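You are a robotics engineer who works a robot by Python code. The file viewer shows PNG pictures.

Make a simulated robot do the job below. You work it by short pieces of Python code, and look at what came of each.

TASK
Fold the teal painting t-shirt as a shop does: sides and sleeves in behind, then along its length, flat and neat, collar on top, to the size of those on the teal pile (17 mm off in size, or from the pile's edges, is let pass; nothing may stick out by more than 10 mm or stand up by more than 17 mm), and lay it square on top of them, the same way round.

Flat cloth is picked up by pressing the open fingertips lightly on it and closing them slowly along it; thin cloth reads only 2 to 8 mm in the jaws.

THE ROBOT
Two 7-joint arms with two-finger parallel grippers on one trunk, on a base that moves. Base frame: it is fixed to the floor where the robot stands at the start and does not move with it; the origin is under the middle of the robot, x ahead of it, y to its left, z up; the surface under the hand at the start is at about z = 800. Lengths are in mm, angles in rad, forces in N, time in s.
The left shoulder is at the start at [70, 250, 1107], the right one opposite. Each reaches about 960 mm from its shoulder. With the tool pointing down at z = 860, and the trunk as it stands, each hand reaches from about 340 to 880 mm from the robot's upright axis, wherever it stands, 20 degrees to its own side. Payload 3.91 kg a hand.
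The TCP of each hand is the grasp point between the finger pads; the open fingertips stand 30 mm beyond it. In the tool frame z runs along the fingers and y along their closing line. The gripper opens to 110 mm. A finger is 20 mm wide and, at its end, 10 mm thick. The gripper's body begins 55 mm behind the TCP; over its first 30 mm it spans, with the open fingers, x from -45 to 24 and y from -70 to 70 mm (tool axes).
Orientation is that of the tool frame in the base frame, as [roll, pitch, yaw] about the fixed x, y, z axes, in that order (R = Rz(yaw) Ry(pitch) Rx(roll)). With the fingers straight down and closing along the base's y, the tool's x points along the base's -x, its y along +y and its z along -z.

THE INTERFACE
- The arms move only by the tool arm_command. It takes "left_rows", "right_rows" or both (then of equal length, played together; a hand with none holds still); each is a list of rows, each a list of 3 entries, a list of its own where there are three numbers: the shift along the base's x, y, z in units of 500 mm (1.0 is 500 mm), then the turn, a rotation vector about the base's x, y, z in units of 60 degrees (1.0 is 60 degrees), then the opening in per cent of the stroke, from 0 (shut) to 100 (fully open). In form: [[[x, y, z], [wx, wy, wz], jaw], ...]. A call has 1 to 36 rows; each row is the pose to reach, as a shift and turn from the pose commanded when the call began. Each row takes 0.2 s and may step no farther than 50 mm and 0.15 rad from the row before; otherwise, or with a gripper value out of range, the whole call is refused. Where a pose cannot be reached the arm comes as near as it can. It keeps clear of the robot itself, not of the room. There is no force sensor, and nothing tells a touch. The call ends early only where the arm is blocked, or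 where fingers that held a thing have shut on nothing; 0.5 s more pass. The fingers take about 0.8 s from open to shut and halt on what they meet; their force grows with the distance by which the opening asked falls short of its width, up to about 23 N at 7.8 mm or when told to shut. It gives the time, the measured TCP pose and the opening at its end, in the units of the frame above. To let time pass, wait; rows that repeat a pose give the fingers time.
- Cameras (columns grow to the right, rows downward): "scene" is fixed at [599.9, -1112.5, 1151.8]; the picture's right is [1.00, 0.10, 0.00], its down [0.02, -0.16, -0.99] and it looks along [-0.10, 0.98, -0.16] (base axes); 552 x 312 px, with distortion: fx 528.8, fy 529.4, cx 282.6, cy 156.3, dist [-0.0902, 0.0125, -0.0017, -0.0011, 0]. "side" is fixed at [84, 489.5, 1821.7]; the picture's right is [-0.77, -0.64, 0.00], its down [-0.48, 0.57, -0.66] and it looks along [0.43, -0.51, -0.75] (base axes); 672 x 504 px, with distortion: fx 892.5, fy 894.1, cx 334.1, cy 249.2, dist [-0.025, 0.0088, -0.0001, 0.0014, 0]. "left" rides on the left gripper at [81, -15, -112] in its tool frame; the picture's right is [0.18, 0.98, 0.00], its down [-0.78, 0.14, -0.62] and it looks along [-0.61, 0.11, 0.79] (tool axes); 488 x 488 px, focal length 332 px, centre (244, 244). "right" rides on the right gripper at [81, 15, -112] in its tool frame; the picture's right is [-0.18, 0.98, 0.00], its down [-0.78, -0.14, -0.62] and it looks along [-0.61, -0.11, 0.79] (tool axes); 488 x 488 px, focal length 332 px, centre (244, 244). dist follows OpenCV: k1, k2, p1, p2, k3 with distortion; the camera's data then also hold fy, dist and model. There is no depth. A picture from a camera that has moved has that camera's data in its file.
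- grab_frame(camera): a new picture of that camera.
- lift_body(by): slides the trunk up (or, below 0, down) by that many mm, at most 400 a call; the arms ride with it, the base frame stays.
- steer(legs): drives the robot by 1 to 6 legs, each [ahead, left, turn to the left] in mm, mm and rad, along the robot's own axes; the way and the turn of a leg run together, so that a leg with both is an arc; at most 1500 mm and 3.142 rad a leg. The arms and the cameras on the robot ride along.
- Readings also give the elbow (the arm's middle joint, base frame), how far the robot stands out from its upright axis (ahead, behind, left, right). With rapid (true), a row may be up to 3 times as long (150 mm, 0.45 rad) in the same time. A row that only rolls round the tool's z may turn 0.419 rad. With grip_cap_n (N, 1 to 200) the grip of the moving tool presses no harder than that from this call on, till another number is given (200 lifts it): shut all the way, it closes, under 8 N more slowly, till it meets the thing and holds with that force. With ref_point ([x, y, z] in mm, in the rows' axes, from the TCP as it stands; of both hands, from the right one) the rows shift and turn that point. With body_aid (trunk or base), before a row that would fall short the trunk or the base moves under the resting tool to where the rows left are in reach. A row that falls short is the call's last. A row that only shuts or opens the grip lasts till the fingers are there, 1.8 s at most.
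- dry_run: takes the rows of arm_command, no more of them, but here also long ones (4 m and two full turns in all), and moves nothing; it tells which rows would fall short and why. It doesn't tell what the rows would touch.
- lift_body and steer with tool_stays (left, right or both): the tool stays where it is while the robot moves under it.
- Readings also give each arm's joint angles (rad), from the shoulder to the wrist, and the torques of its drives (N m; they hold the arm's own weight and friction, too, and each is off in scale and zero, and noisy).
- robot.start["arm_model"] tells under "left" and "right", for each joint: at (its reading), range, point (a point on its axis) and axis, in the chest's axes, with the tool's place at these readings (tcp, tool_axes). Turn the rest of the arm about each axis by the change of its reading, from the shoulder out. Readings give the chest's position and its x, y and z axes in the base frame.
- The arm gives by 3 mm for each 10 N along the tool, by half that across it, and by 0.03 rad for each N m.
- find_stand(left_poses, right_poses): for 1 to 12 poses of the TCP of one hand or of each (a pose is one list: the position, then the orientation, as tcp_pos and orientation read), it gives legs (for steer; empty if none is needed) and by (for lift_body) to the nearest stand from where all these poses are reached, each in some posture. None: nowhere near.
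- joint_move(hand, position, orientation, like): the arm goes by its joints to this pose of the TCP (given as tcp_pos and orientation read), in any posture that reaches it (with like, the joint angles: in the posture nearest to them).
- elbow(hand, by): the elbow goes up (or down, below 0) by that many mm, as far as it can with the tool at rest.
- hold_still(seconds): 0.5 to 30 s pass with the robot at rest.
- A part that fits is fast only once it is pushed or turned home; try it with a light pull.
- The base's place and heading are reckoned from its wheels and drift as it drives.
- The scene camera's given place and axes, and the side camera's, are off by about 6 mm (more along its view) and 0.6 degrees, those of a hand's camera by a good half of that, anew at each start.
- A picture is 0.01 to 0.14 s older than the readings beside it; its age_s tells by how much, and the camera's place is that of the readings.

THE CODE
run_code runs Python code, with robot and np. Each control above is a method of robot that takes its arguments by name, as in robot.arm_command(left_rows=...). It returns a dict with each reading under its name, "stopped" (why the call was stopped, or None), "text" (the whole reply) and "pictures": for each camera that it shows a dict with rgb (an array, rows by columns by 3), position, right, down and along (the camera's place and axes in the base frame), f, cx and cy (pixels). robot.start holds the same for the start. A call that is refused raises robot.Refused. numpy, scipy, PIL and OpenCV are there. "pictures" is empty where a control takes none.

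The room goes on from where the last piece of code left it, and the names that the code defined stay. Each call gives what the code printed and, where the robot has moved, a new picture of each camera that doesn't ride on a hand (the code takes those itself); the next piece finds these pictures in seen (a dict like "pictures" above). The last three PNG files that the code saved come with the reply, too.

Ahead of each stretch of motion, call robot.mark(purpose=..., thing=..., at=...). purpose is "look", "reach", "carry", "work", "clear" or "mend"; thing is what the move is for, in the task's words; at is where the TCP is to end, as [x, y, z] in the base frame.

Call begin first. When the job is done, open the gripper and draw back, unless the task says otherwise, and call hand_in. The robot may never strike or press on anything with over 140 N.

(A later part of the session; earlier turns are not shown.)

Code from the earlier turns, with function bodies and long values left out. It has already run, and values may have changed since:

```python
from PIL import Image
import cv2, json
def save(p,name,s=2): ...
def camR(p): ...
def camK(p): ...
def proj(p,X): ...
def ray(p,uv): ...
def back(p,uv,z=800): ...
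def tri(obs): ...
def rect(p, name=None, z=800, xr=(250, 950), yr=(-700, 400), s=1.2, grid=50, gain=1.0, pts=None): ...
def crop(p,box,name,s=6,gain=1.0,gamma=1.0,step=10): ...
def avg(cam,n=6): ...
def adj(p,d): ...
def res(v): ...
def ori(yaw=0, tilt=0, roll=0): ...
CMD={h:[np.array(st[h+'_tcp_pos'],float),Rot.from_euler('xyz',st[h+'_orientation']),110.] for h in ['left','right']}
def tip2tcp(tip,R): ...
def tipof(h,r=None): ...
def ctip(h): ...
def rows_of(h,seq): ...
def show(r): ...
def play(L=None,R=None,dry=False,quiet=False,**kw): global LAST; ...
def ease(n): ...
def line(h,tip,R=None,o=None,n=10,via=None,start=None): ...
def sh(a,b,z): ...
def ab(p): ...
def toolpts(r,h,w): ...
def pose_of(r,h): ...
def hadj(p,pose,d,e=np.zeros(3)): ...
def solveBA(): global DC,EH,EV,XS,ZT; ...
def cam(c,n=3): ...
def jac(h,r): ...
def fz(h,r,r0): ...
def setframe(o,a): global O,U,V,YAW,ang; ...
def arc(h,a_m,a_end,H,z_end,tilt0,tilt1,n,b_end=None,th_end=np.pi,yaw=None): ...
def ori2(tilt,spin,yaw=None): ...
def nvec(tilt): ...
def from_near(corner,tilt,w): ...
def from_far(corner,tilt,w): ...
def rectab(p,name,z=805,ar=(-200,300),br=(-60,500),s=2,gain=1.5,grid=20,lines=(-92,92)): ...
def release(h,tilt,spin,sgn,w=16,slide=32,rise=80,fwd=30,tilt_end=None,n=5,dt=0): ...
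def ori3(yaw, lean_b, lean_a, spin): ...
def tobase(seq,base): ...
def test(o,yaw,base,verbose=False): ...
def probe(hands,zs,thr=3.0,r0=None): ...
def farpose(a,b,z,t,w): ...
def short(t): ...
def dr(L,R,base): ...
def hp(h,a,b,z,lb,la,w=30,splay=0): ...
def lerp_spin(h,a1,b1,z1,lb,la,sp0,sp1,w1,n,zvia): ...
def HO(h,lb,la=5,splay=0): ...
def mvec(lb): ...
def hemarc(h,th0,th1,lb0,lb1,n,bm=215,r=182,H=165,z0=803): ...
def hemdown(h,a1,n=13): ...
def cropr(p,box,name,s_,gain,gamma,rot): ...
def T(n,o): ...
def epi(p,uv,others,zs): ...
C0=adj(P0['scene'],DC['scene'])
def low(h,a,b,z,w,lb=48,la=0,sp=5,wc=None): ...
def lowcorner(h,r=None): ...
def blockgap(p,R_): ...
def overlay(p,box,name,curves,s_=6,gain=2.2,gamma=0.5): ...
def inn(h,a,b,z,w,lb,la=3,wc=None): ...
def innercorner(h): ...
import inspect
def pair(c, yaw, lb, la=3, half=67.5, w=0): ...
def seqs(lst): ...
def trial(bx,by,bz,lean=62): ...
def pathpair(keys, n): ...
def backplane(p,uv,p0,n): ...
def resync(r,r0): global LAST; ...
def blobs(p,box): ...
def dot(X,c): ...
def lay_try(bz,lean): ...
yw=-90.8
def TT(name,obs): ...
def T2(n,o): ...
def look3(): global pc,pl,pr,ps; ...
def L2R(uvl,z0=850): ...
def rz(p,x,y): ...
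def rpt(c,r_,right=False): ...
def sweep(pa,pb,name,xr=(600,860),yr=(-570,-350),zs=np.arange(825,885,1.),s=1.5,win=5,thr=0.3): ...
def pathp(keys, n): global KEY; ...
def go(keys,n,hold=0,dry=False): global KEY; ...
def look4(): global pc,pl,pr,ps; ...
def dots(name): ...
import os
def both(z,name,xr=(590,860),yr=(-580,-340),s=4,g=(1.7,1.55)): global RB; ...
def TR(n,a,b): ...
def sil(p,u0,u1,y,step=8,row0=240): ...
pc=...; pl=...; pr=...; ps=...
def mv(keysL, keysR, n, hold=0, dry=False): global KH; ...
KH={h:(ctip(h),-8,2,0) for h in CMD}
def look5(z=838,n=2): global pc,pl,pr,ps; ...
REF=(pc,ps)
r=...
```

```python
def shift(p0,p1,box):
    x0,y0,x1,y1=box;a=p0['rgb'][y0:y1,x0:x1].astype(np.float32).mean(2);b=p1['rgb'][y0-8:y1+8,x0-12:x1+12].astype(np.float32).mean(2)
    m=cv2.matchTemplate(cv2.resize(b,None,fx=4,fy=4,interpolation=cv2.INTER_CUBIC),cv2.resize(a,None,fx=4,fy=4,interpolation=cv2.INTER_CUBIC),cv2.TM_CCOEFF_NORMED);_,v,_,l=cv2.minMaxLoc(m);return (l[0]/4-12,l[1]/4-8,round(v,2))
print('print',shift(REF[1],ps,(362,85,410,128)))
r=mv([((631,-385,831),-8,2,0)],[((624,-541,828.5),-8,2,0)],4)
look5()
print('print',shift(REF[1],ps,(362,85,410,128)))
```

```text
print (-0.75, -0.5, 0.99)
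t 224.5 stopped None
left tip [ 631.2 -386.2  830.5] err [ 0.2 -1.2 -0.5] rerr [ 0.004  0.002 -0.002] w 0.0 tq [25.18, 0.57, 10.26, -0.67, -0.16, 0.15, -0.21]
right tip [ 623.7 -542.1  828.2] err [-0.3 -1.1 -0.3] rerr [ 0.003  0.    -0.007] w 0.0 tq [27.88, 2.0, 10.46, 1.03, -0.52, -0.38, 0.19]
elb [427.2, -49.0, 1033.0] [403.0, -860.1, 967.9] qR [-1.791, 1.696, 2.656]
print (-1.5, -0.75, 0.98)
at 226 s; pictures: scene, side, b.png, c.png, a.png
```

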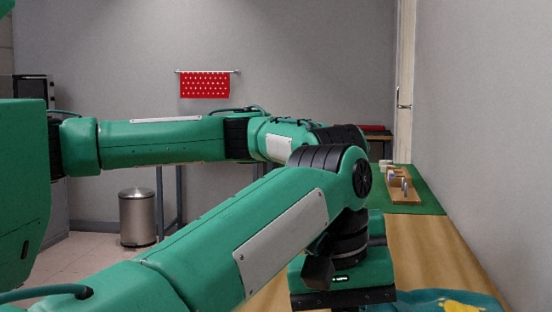

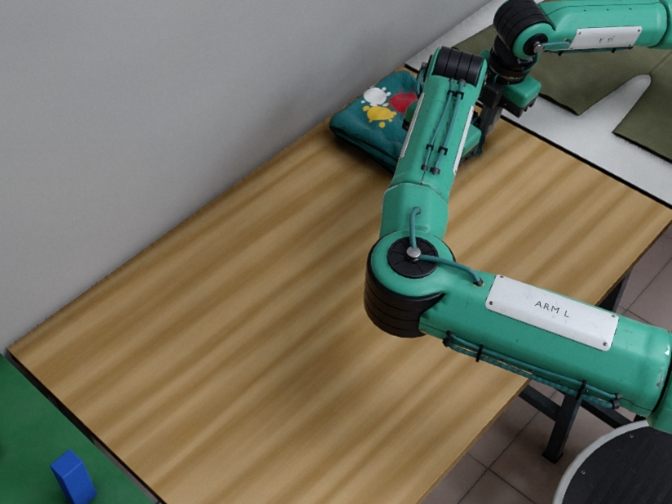

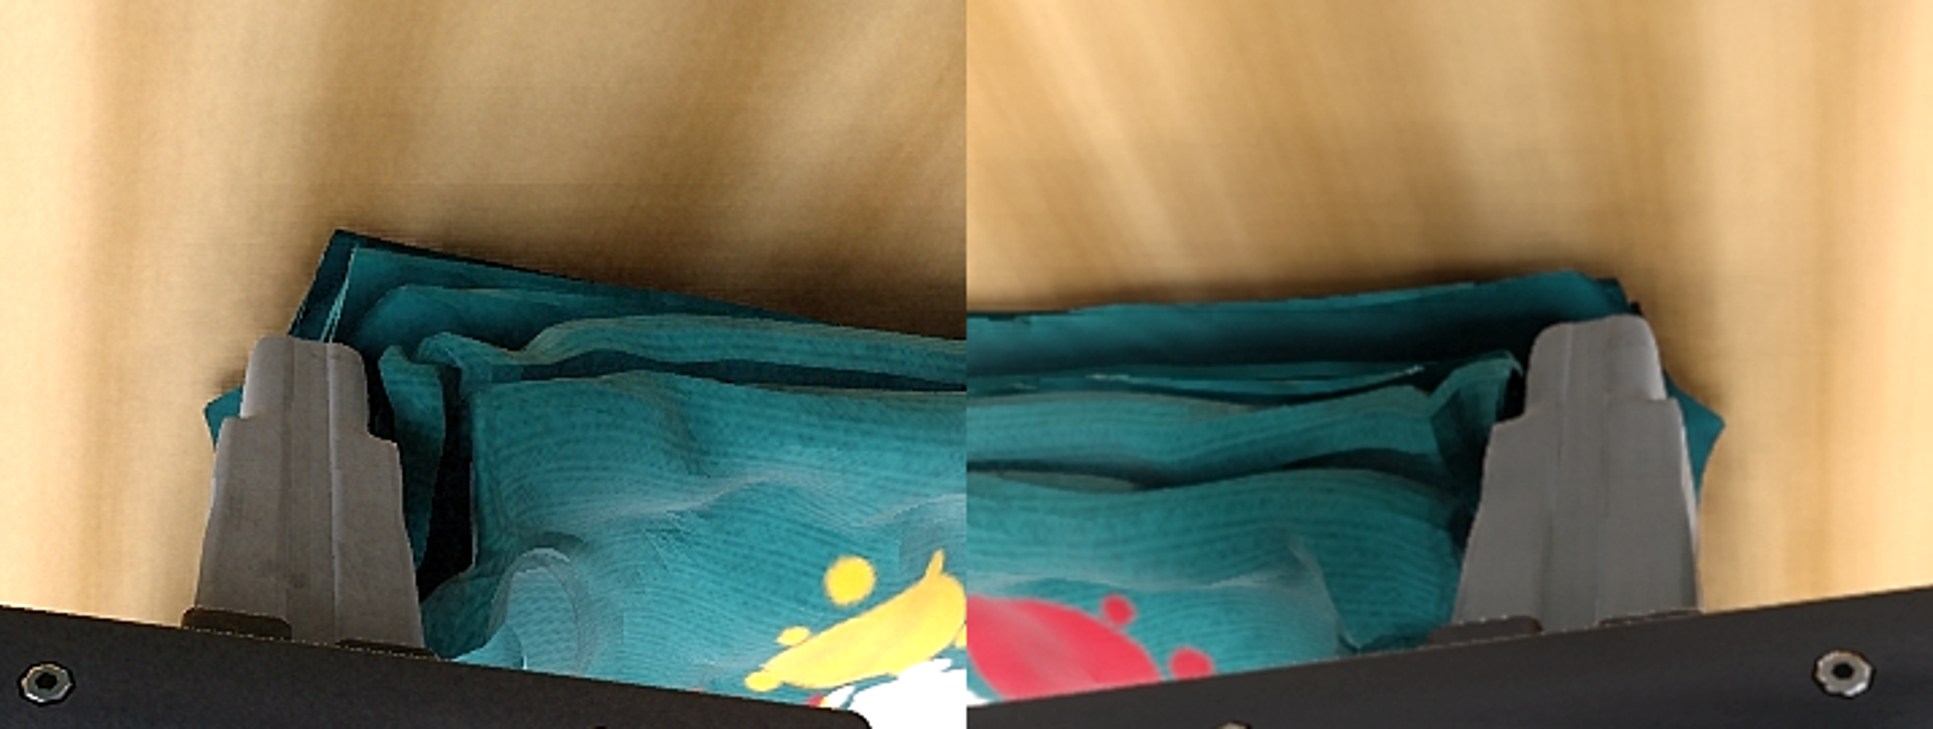

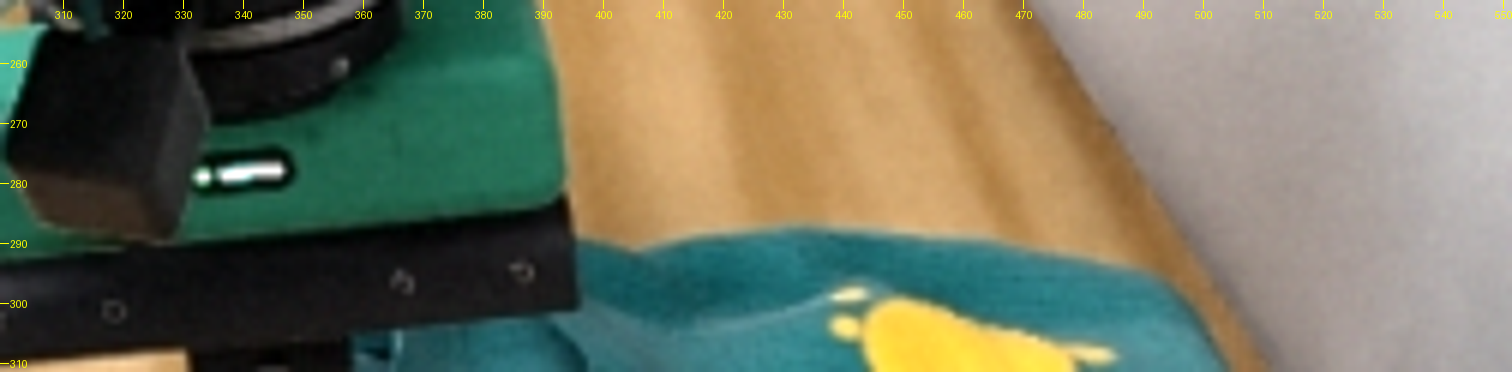

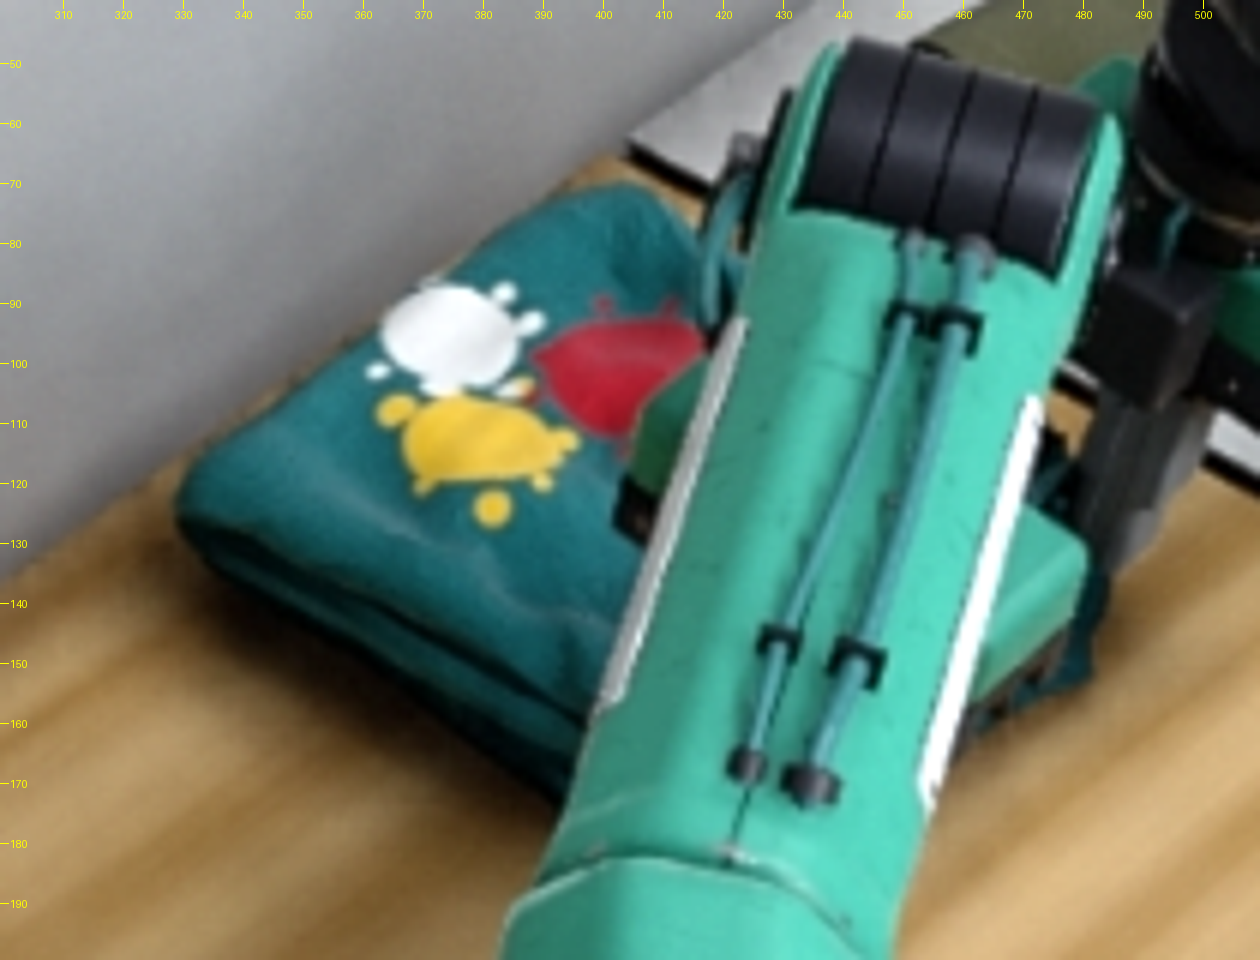

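```python
robot.mark(purpose="reach",thing="collar of the teal t-shirt",at=[622,-400,930])
r=mv([((612,-385,833),-8,2,0),((600,-387,870),-8,4,15),((618,-398,902),-8,8,40)],[((605,-541,831),-8,2,0),((595,-535,870),-8,4,15),((616,-512,902),-8,8,40)],11)
pc=cam('scene');pl=cam('left',4);pr=cam('right',4);ps=cam('side')
Image.fromarray(np.hstack([pl['rgb'][60:330,100:458],pr['rgb'][60:330,30:388]])).point(lambda v:min(255,int(255*(v*1.5/255)**0.85))).resize((1933,729),Image.BICUBIC).save('b.png')
crop(pc,(300,250,552,312),'c.png',6,1.4)
both(843,'a.png',xr=(580,800));os.remove('/tmp/t.png')
print(pl['position'],pr['position'])
```

```text
t 228.7 stopped None
left tip [ 618.  -398.9  901.5] err [ 0.  -0.9 -0.5] rerr [ 0.004 -0.001  0.006] w 40.0 tq [25.07, 0.25, 11.23, -0.58, -0.17, 0.18, -0.16]
right tip [ 616.4 -512.9  901.5] err [ 0.4 -0.9 -0.5] rerr [-0.002  0.004 -0.005] w 40.0 tq [28.01, 1.98, 10.1, 0.55, -0.44, -0.38, 0.21]
elb [421.9, -40.8, 1058.0] [412.0, -846.9, 994.9] qR [-1.684, 1.737, 2.681]
[ 587.46920962 -294.1088474  1029.4714513 ] [ 579.54842903 -609.29576623 1025.00485226]
at 229 s; pictures: scene, side, b.png, c.png, a.png
```

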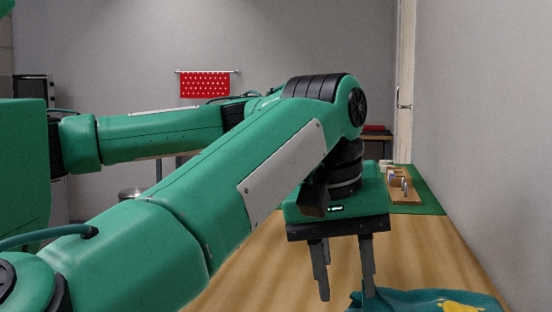

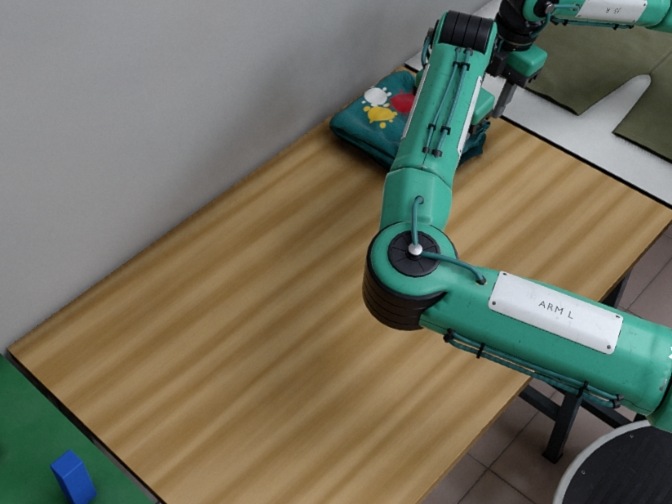

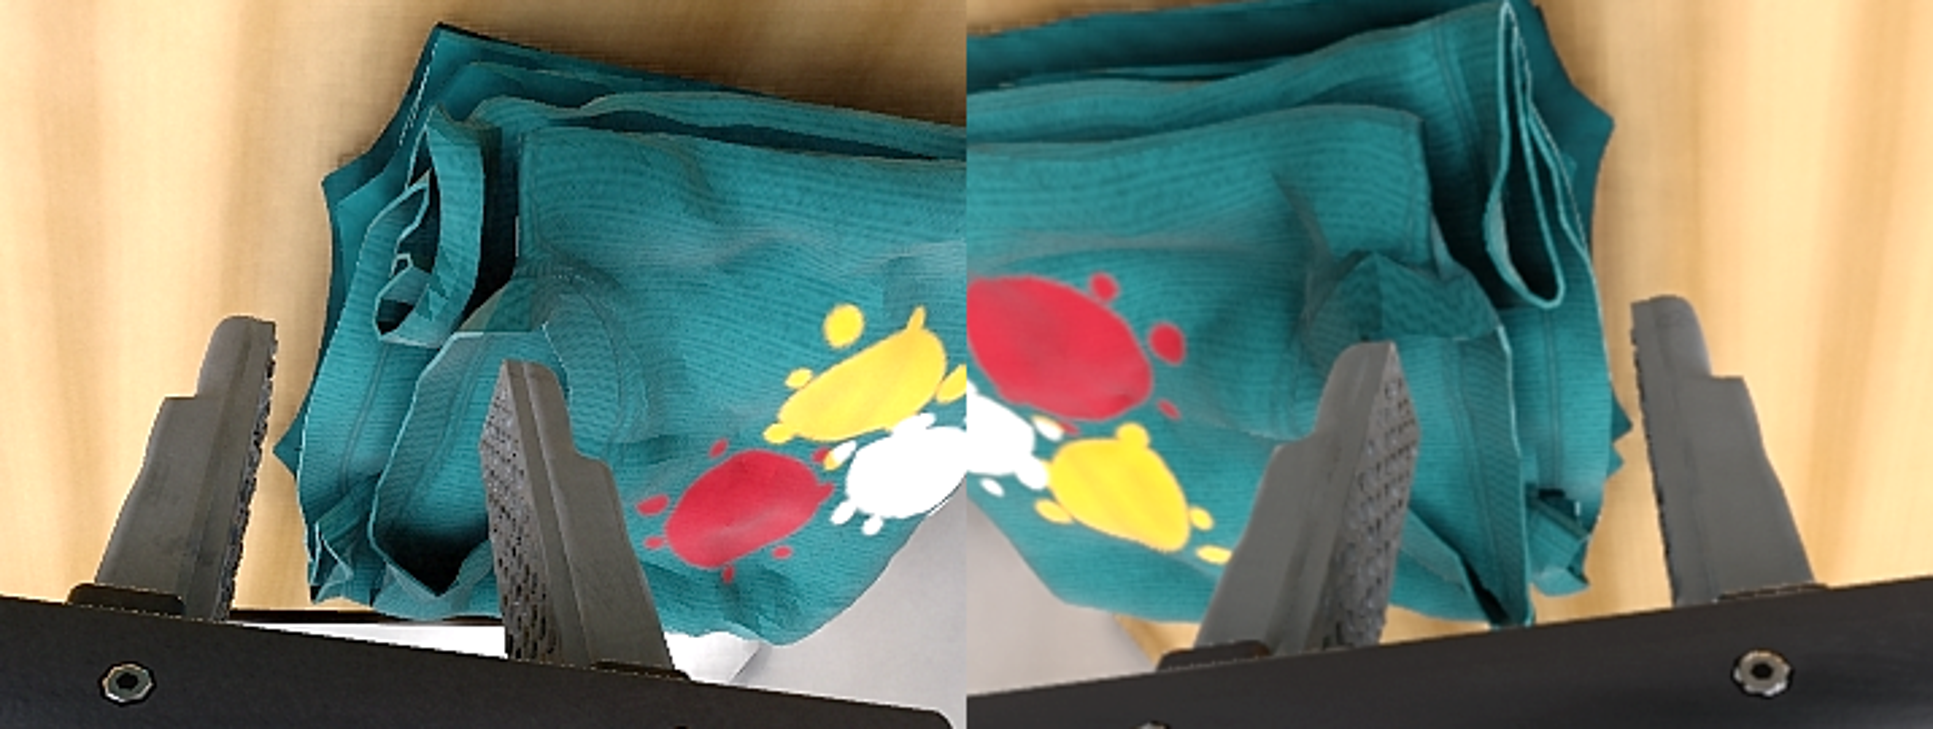

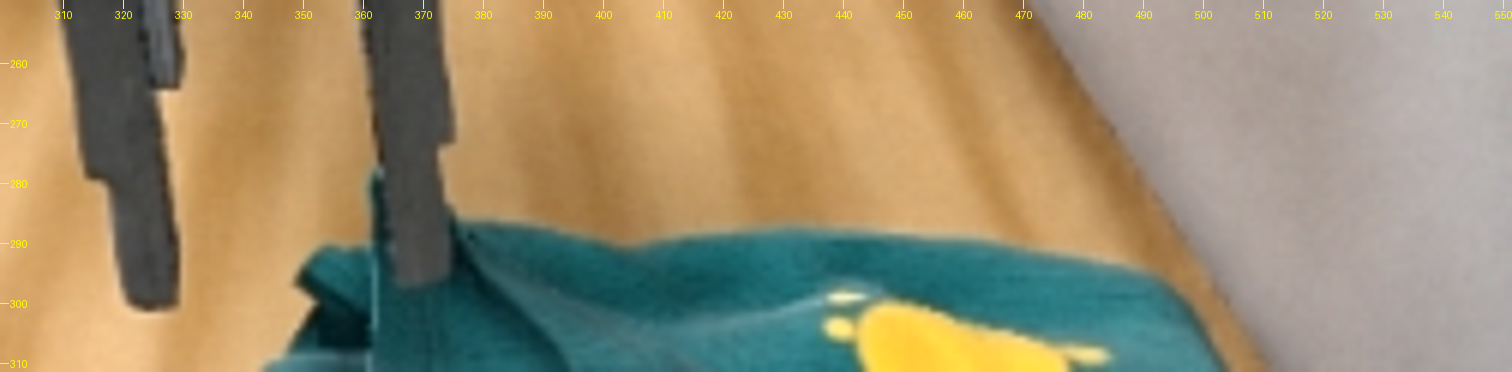

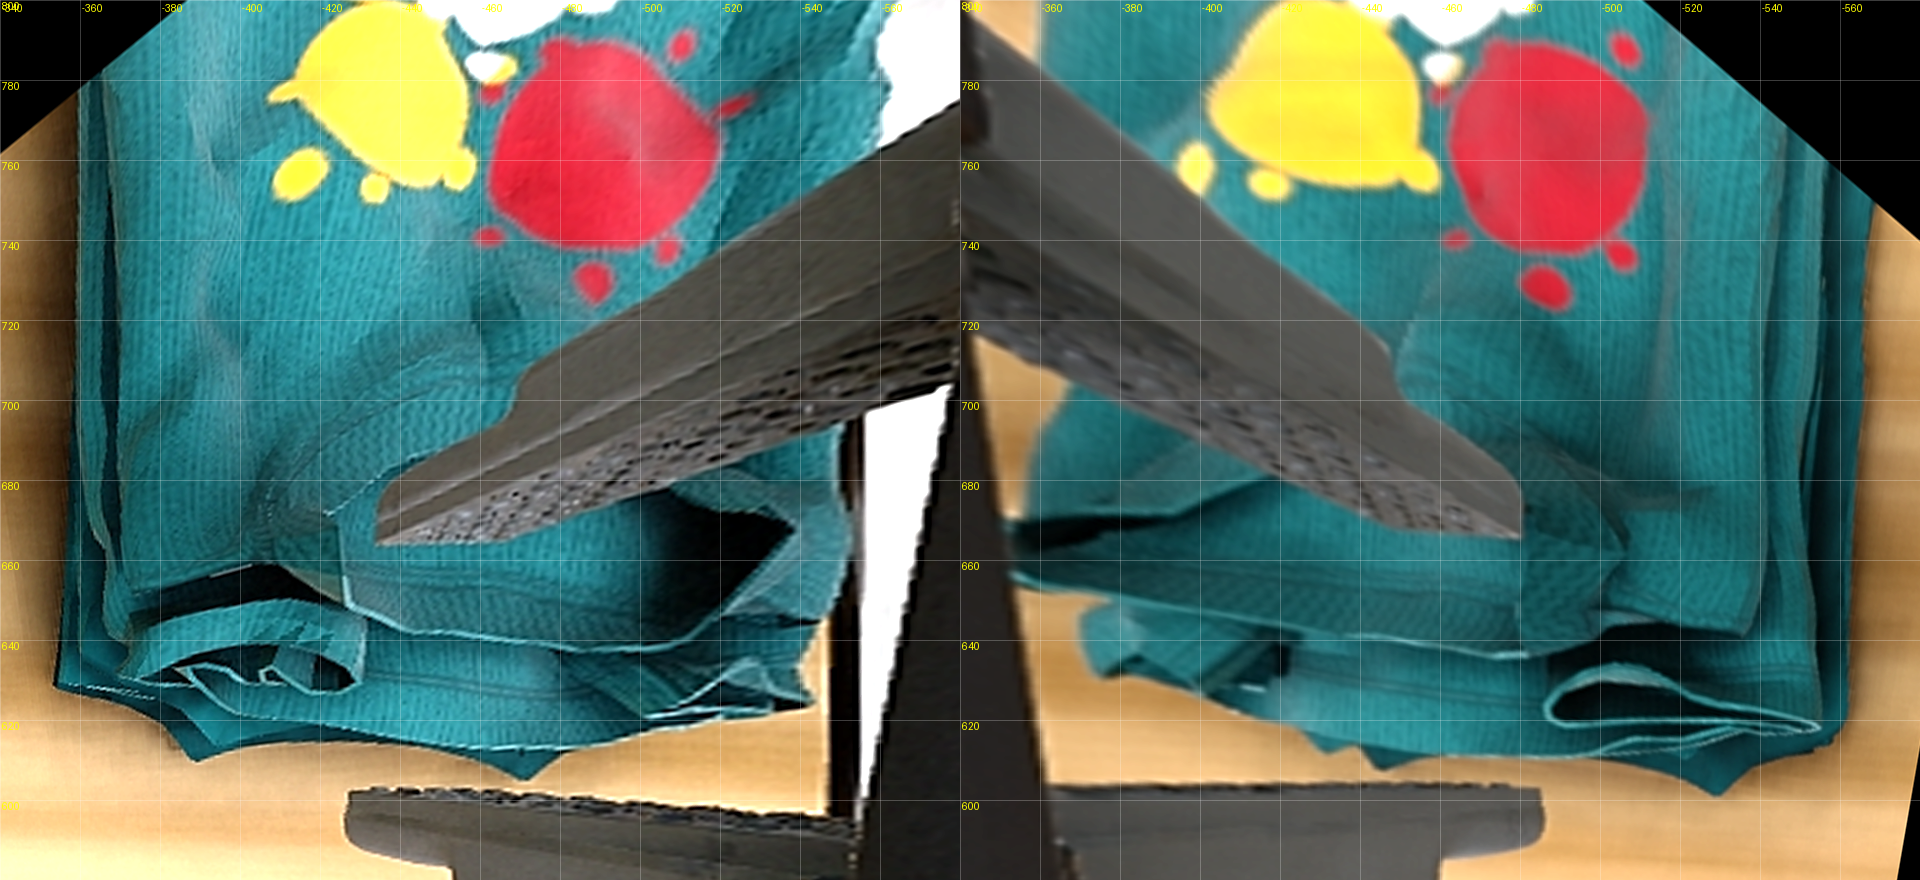

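```python
crop(pl,(225,130,345,300),'a.png',6,2.0,0.85)
crop(pr,(140,130,260,300),'b.png',6,2.0,0.85)
A_=Image.open('a.png');B_=Image.open('b.png');W=Image.new('RGB',(A_.width*2,A_.height));W.paste(A_,(0,0));W.paste(B_,(A_.width,0));W.save('c.png');os.remove('a.png');os.remove('b.png')
T2('tipL',[(pl,(301.5,181)),(pr,(227.8,290.4))])
T2('tipL scene',[(pl,(301.5,181)),(pc,(362,278))])
T2('tipR',[(pl,(261.9,280.4)),(pr,(183.3,184.8))])
T2('backR',[(pl,(238,257)),(pr,(227,183))])
T2('backL',[(pl,(269,183)),(pr,(238,262))])
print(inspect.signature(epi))
```

```text
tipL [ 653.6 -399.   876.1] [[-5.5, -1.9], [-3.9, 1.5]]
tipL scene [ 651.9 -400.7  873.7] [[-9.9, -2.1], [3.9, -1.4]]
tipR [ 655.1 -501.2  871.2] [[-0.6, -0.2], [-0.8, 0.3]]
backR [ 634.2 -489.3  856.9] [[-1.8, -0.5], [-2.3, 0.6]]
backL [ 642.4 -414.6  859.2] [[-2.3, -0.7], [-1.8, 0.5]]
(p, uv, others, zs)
at 229 s; pictures: c.png
```

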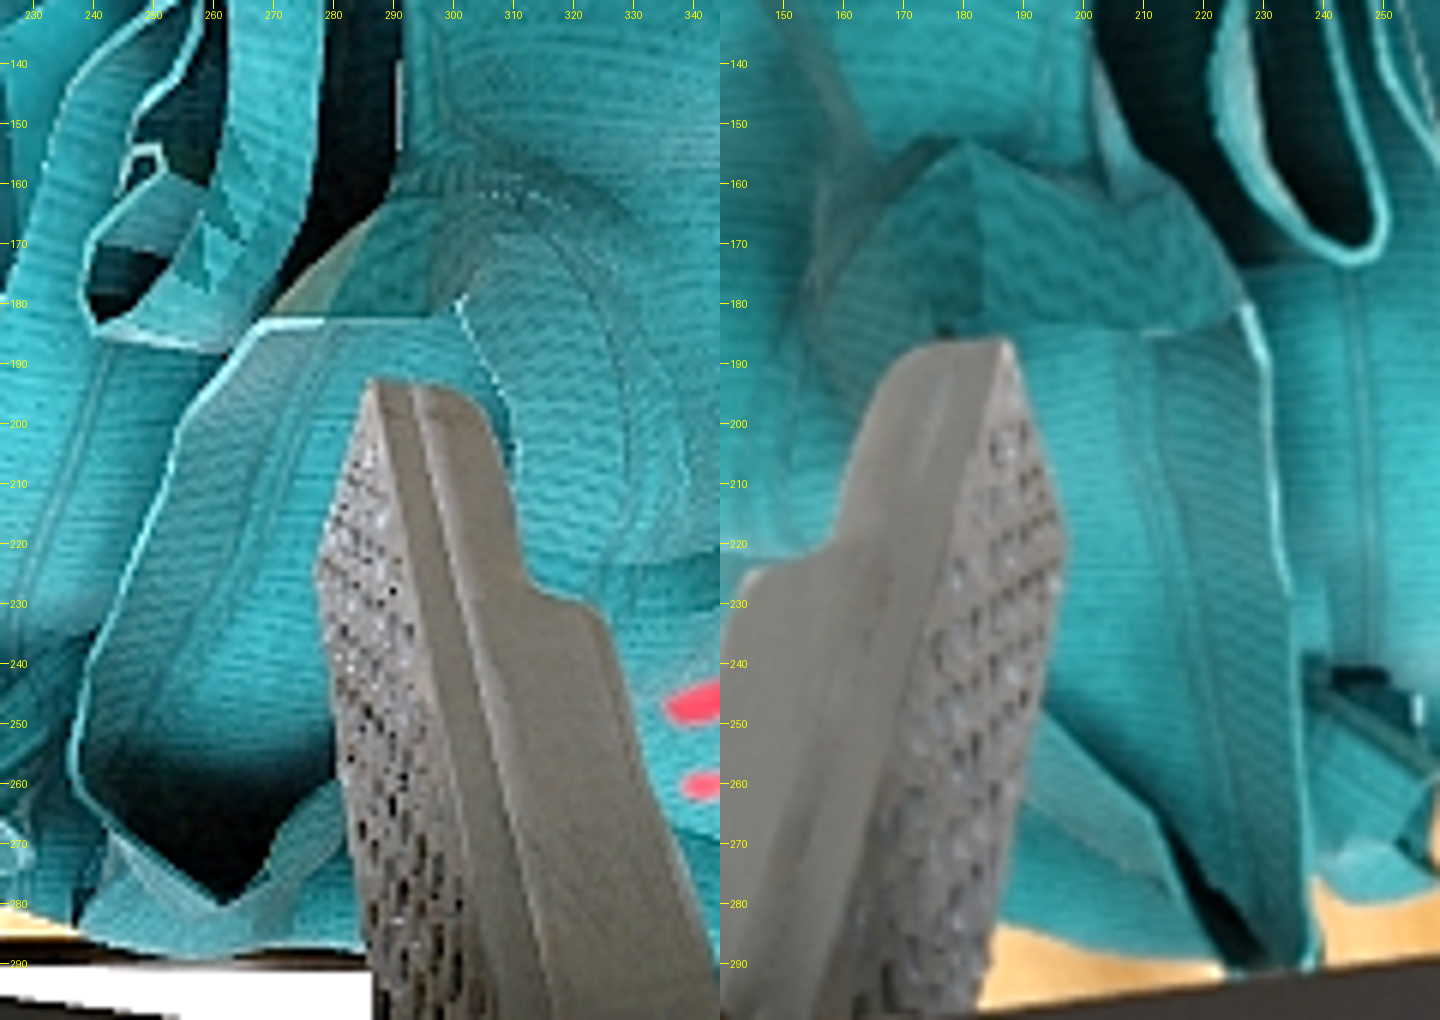

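```python
robot.mark(purpose="reach",thing="collar of the teal t-shirt",at=[640,-399,890])
r=mv([((652,-402,892),-8,10,40),((656,-403,862),-8,10,40)],[((647,-501,890),-8,10,40),((651,-499,858),-8,10,40)],8)
pl=cam('left',2);pr=cam('right',2)
Image.fromarray(np.hstack([pl['rgb'][100:310,130:360],pr['rgb'][100:310,130:360]])).point(lambda v:min(255,int(255*(v*1.7/255)**0.85))).resize((1840,840),Image.BICUBIC).save('a.png')
```

```text
t 230.8 stopped None
left tip [ 655.4 -404.4  861.7] err [-0.6 -1.4 -0.3] rerr [ 0.006 -0.     0.002] w 40.0 tq [25.33, 0.06, 10.46, 0.78, -0.13, 0.18, -0.11]
right tip [ 650.9 -499.5  857.3] err [-0.1 -0.5 -0.7] rerr [-0.002  0.    -0.009] w 40.0 tq [28.44, 1.56, 9.97, 0.73, -0.43, -0.53, 0.11]
elb [428.0, -54.0, 1035.9] [416.9, -832.0, 971.2] qR [-1.742, 1.642, 2.609]
at 231 s; pictures: scene, side, a.png
```

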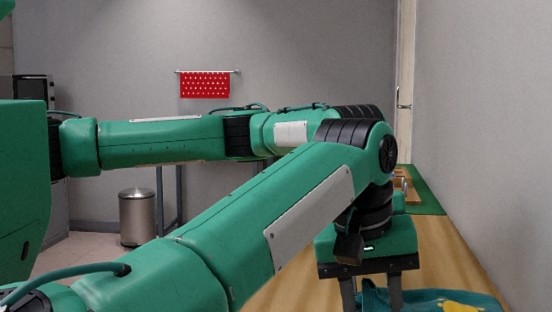

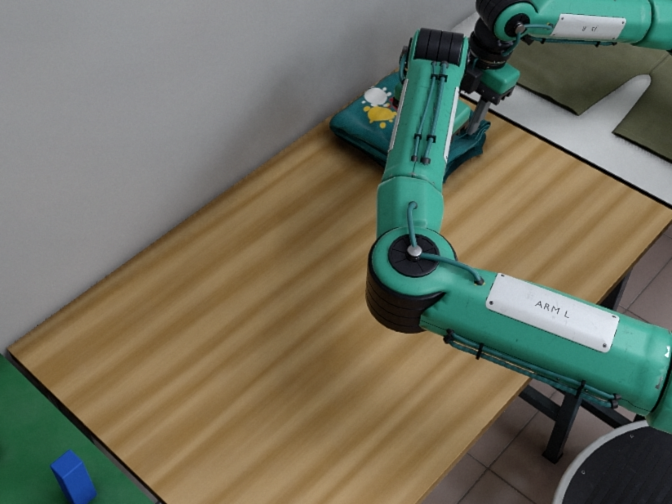

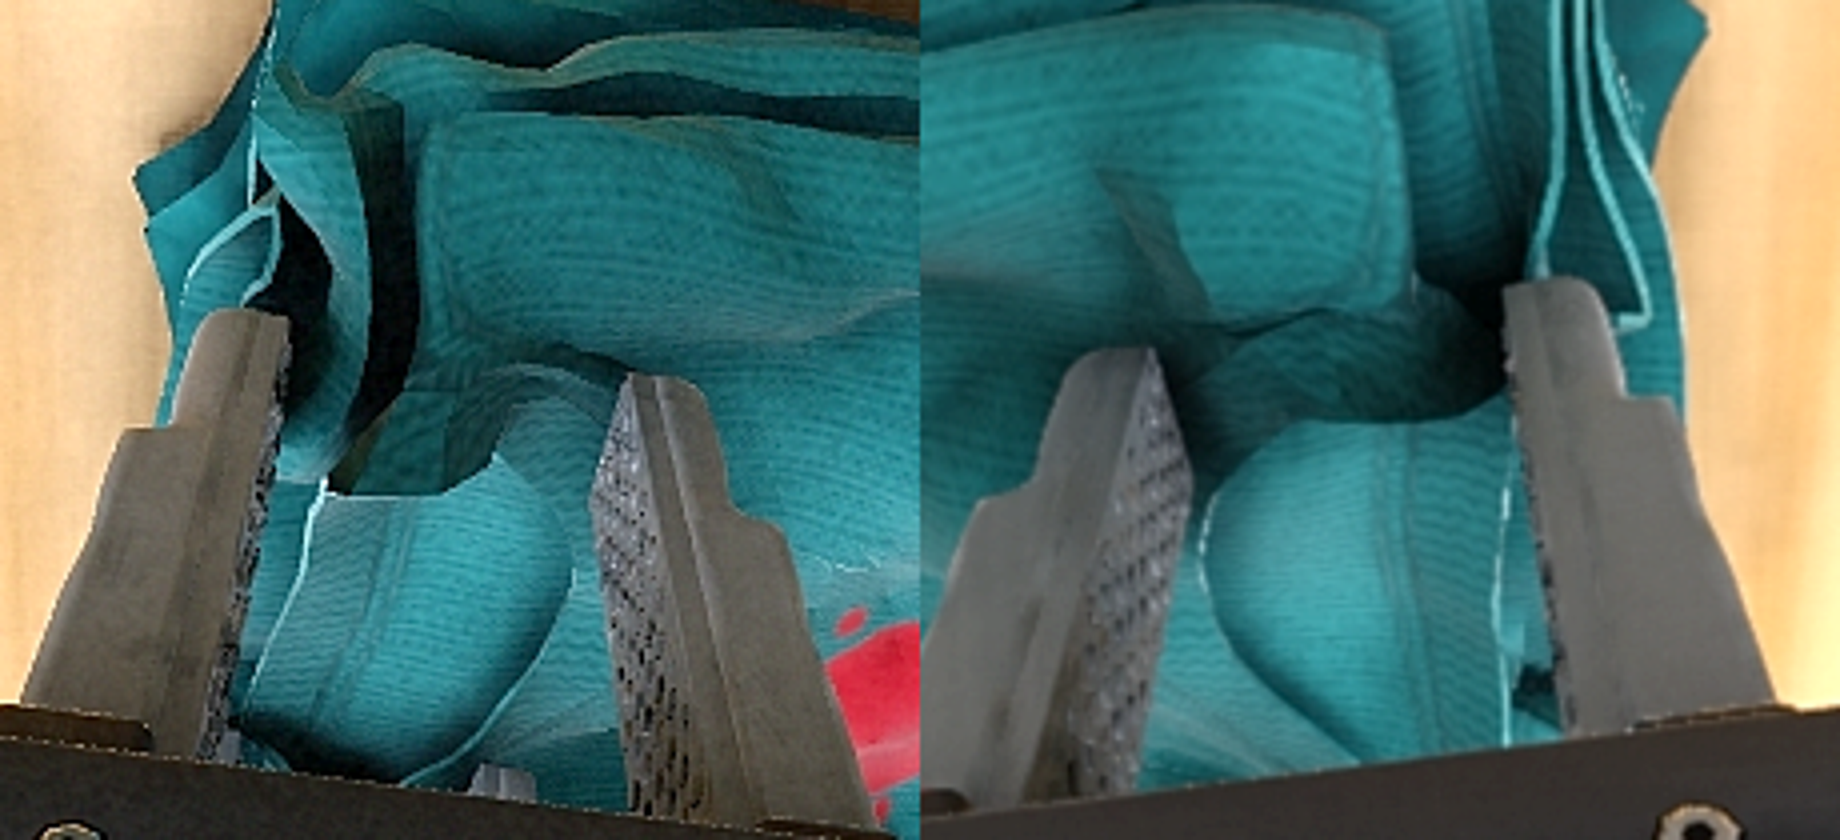

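```python
r=mv([((652,-403,864),-6,10,22),((648,-403,862),-8,10,0)],[((645,-499,857.5),-8,10,22),((640,-499,856),-10,10,0)],7,hold=2)
def close_look(name='a.png',n=2):
    global pl,pr
    pl=cam('left',n);pr=cam('right',n)
    Image.fromarray(np.hstack([pl['rgb'][100:310,130:360],pr['rgb'][100:310,130:360]])).point(lambda v:min(255,int(255*(v*1.7/255)**0.85))).resize((1840,840),Image.BICUBIC).save(name)
close_look()
ps=cam('side',1);pc=cam('scene',1);print('print',shift(REF[1],ps,(362,85,395,128)))
crop(pc,(300,250,552,312),'c.png',6,1.4)
```

```text
t 232.8 stopped None
left tip [ 648.1 -403.6  861.9] err [ 0.1 -0.6 -0.1] rerr [ 0.004 -0.001  0.002] w 2.6 tq [25.73, 1.34, 11.31, -0.26, 0.03, 0.31, -0.17]
right tip [ 640.1 -499.6  854.5] err [ 0.1 -0.6 -1.5] rerr [ 0.002  0.001 -0.002] w 2.2 tq [27.98, 2.27, 10.34, 0.79, -0.36, -0.48, 0.15]
elb [425.9, -49.2, 1035.1] [412.1, -841.1, 966.9] qR [-1.766, 1.623, 2.637]
print (5.0, 4.0, 0.77)
at 233 s; pictures: scene, side, a.png, c.png
```

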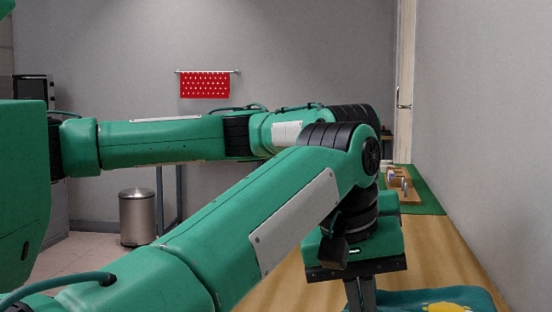

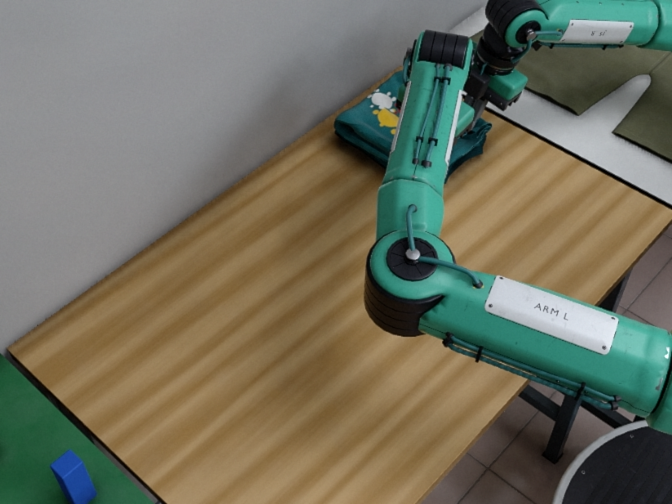

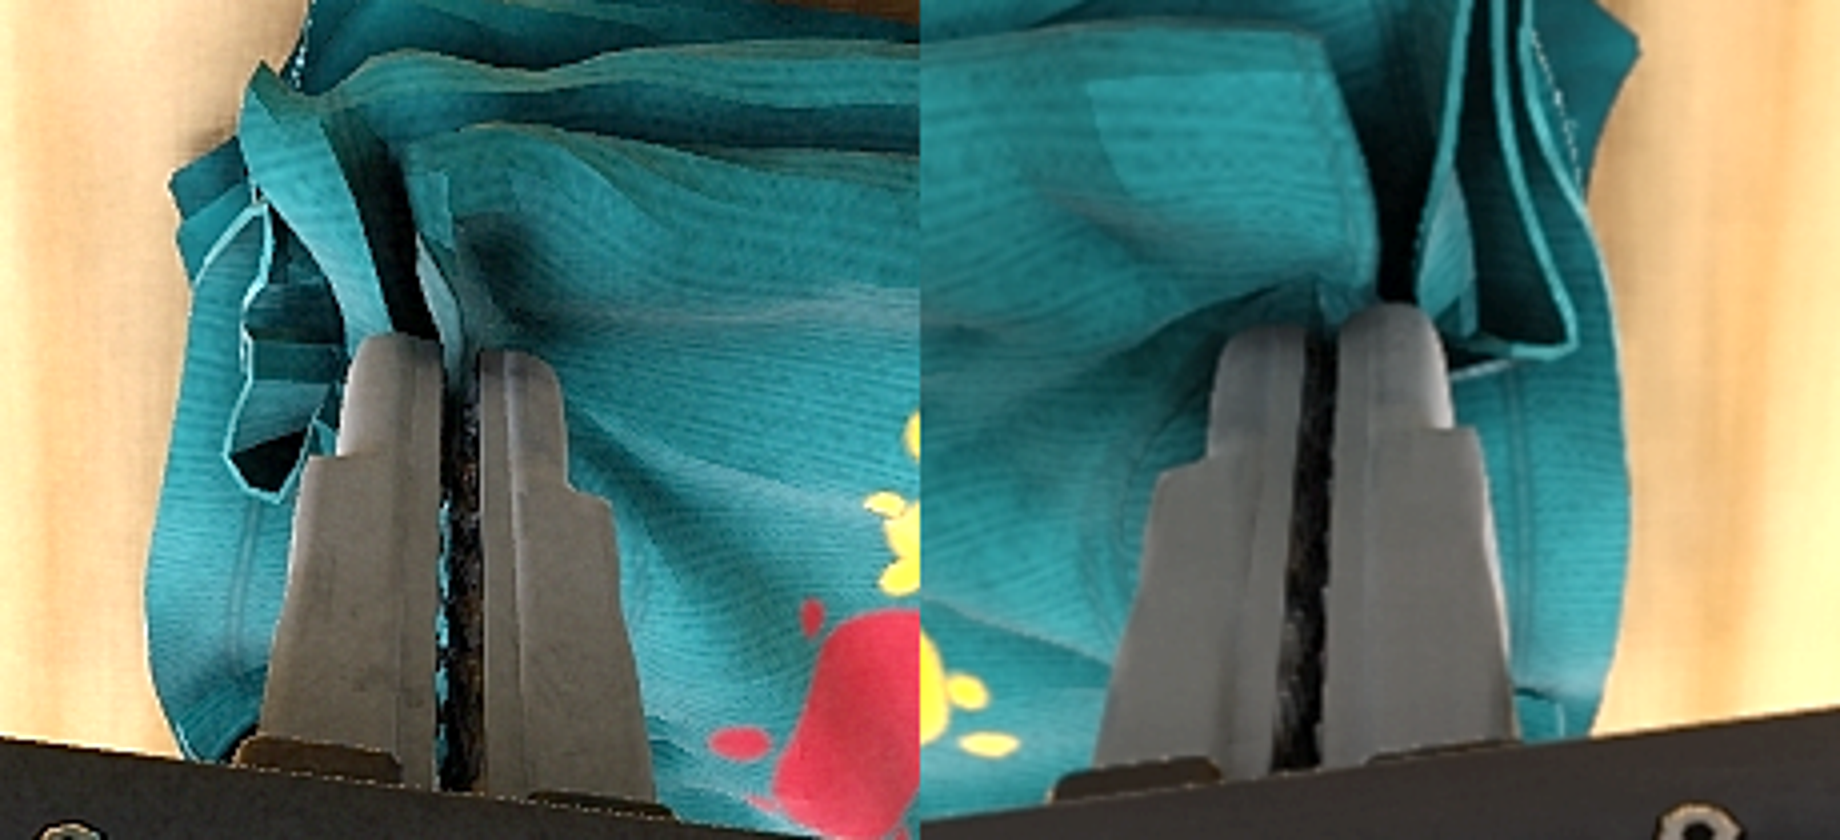

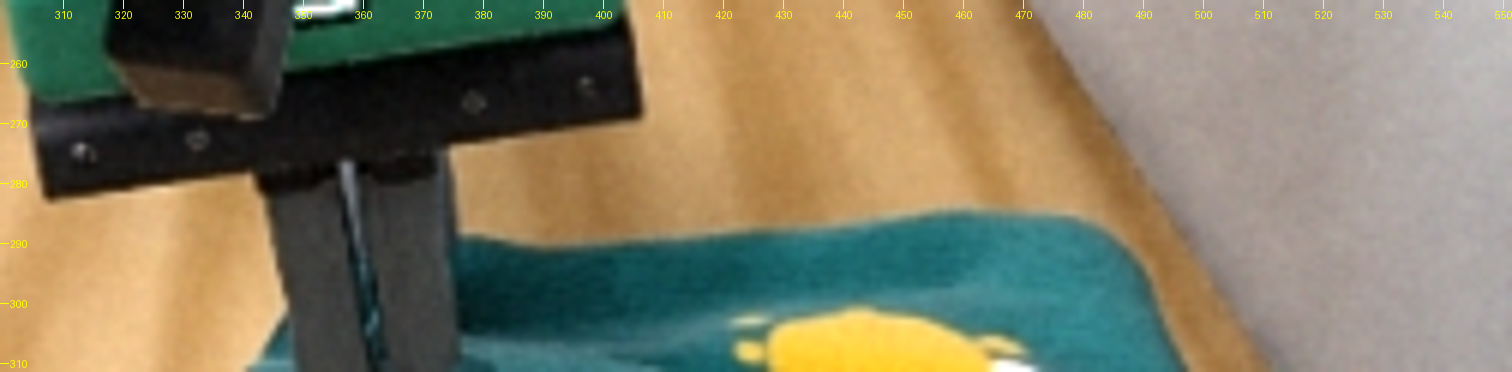

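```python
pl=cam('left',4);pr=cam('right',4);ps=cam('side',3)
both(845,'a.png',xr=(580,800));os.remove('/tmp/t.png')
crop(ps,(300,40,510,200),'b.png',6,1.3)
print(pl['position'],pr['position'])
```

```text
[ 618.21465923 -294.36661874  985.99227687] [ 599.73414965 -600.91016393  973.10284948]
at 233 s; pictures: a.png, b.png
```

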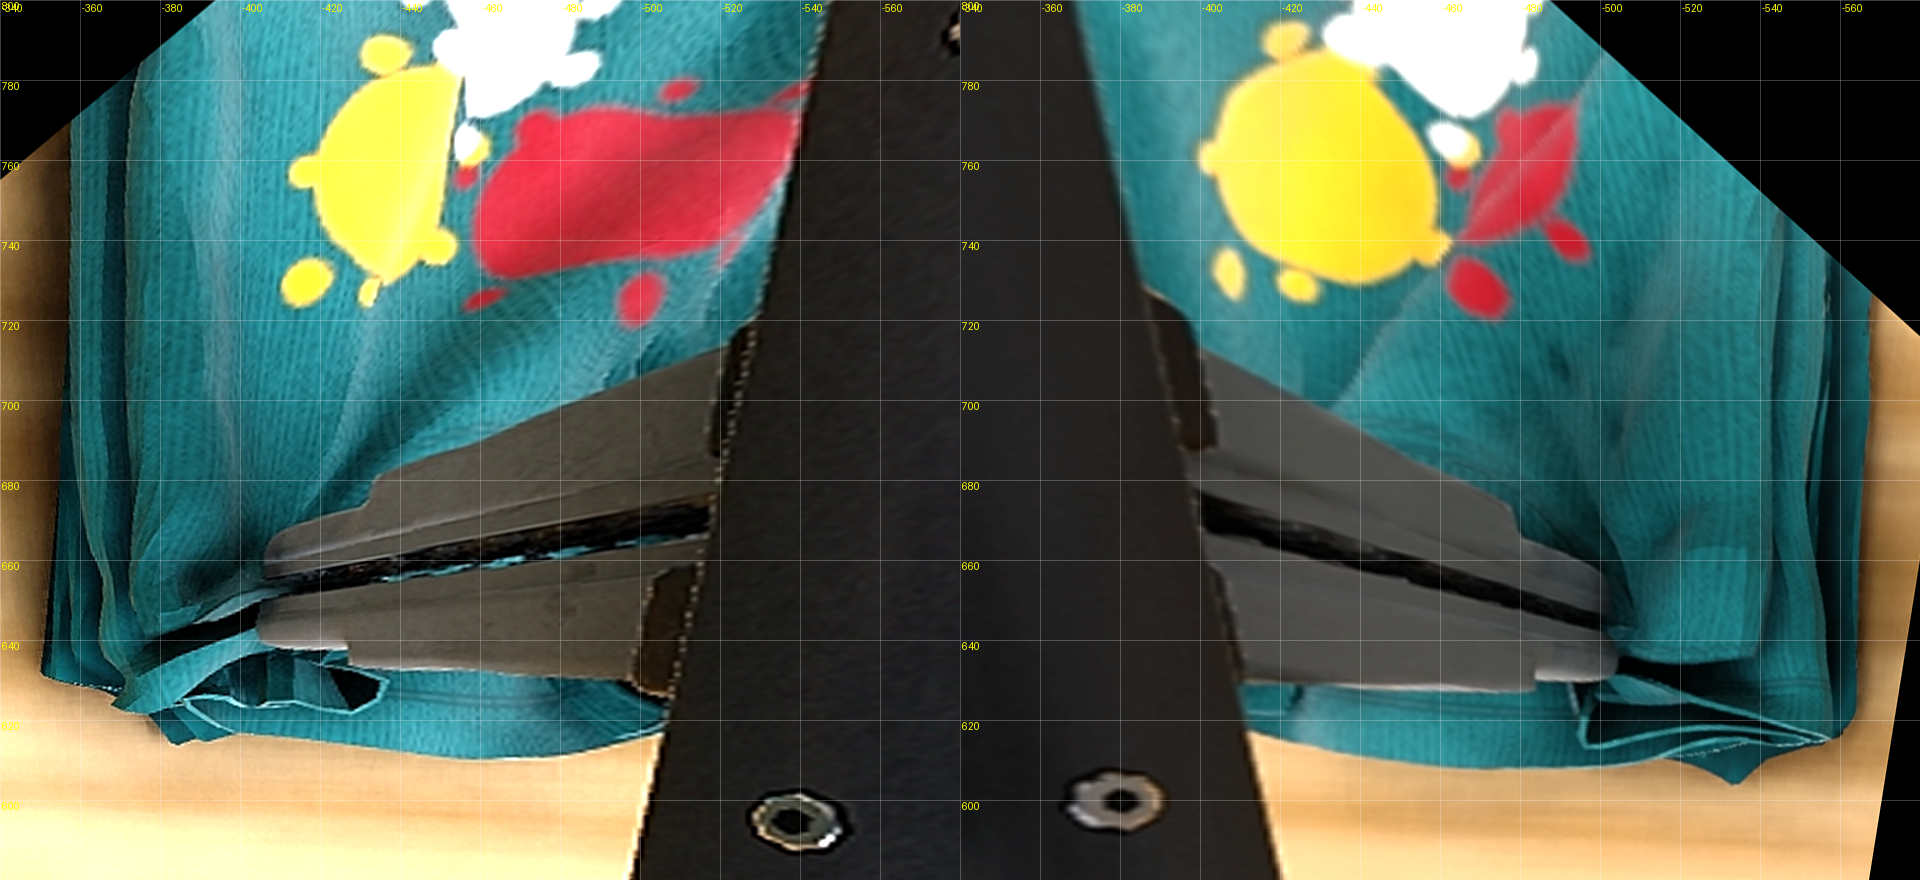

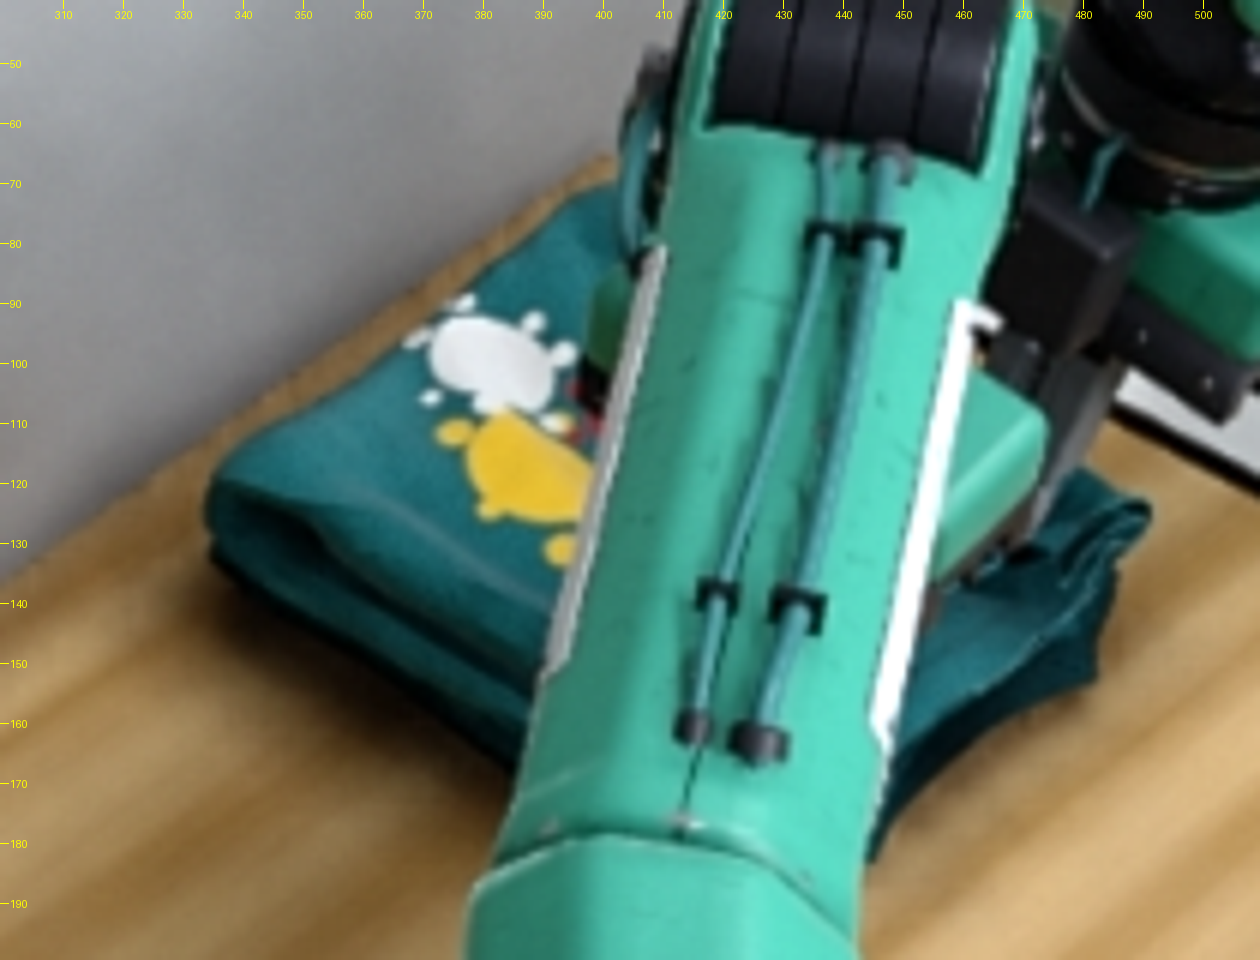

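```python
robot.mark(purpose="work",thing="collar of the teal t-shirt",at=[618,-398,866])
r=mv([((647,-403,872),-20,10,0),((643,-403,866),-42,10,0),((641,-403,851),-55,10,0)],[((637,-500,868),-21,10,0),((632,-501,863),-42,10,0),((630,-501,849),-55,10,0)],12)
if r:
    pl=cam('left',3);pr=cam('right',3);ps=cam('side',2);pc=cam('scene',2)
    Image.fromarray(np.hstack([pl['rgb'][40:330,60:430],pr['rgb'][40:330,60:430]])).point(lambda v:min(255,int(255*(v*1.6/255)**0.85))).resize((1850,725),Image.BICUBIC).save('b.png')
    crop(pc,(300,250,552,312),'c.png',6,1.4)
    crop(ps,(300,40,510,200),'a.png',6,1.3)
```

```text
t 235.9 stopped None
left tip [ 640.  -403.5  850. ] err [-1.  -0.5 -1. ] rerr [-0.001  0.001 -0.003] w 2.6 tq [22.96, 0.71, 10.9, -0.04, -0.83, 0.01, -0.2]
right tip [ 629.9 -501.2  848.2] err [-0.1 -0.2 -0.8] rerr [ 0.007 -0.002 -0.001] w 2.2 tq [23.23, 3.21, 9.79, 1.97, -1.01, -0.62, 0.2]
elb [405.9, 2.9, 1007.0] [369.9, -895.0, 914.0] qR [-2.677, 1.379, 2.916]
at 236 s; pictures: scene, side, b.png, c.png, a.png
```

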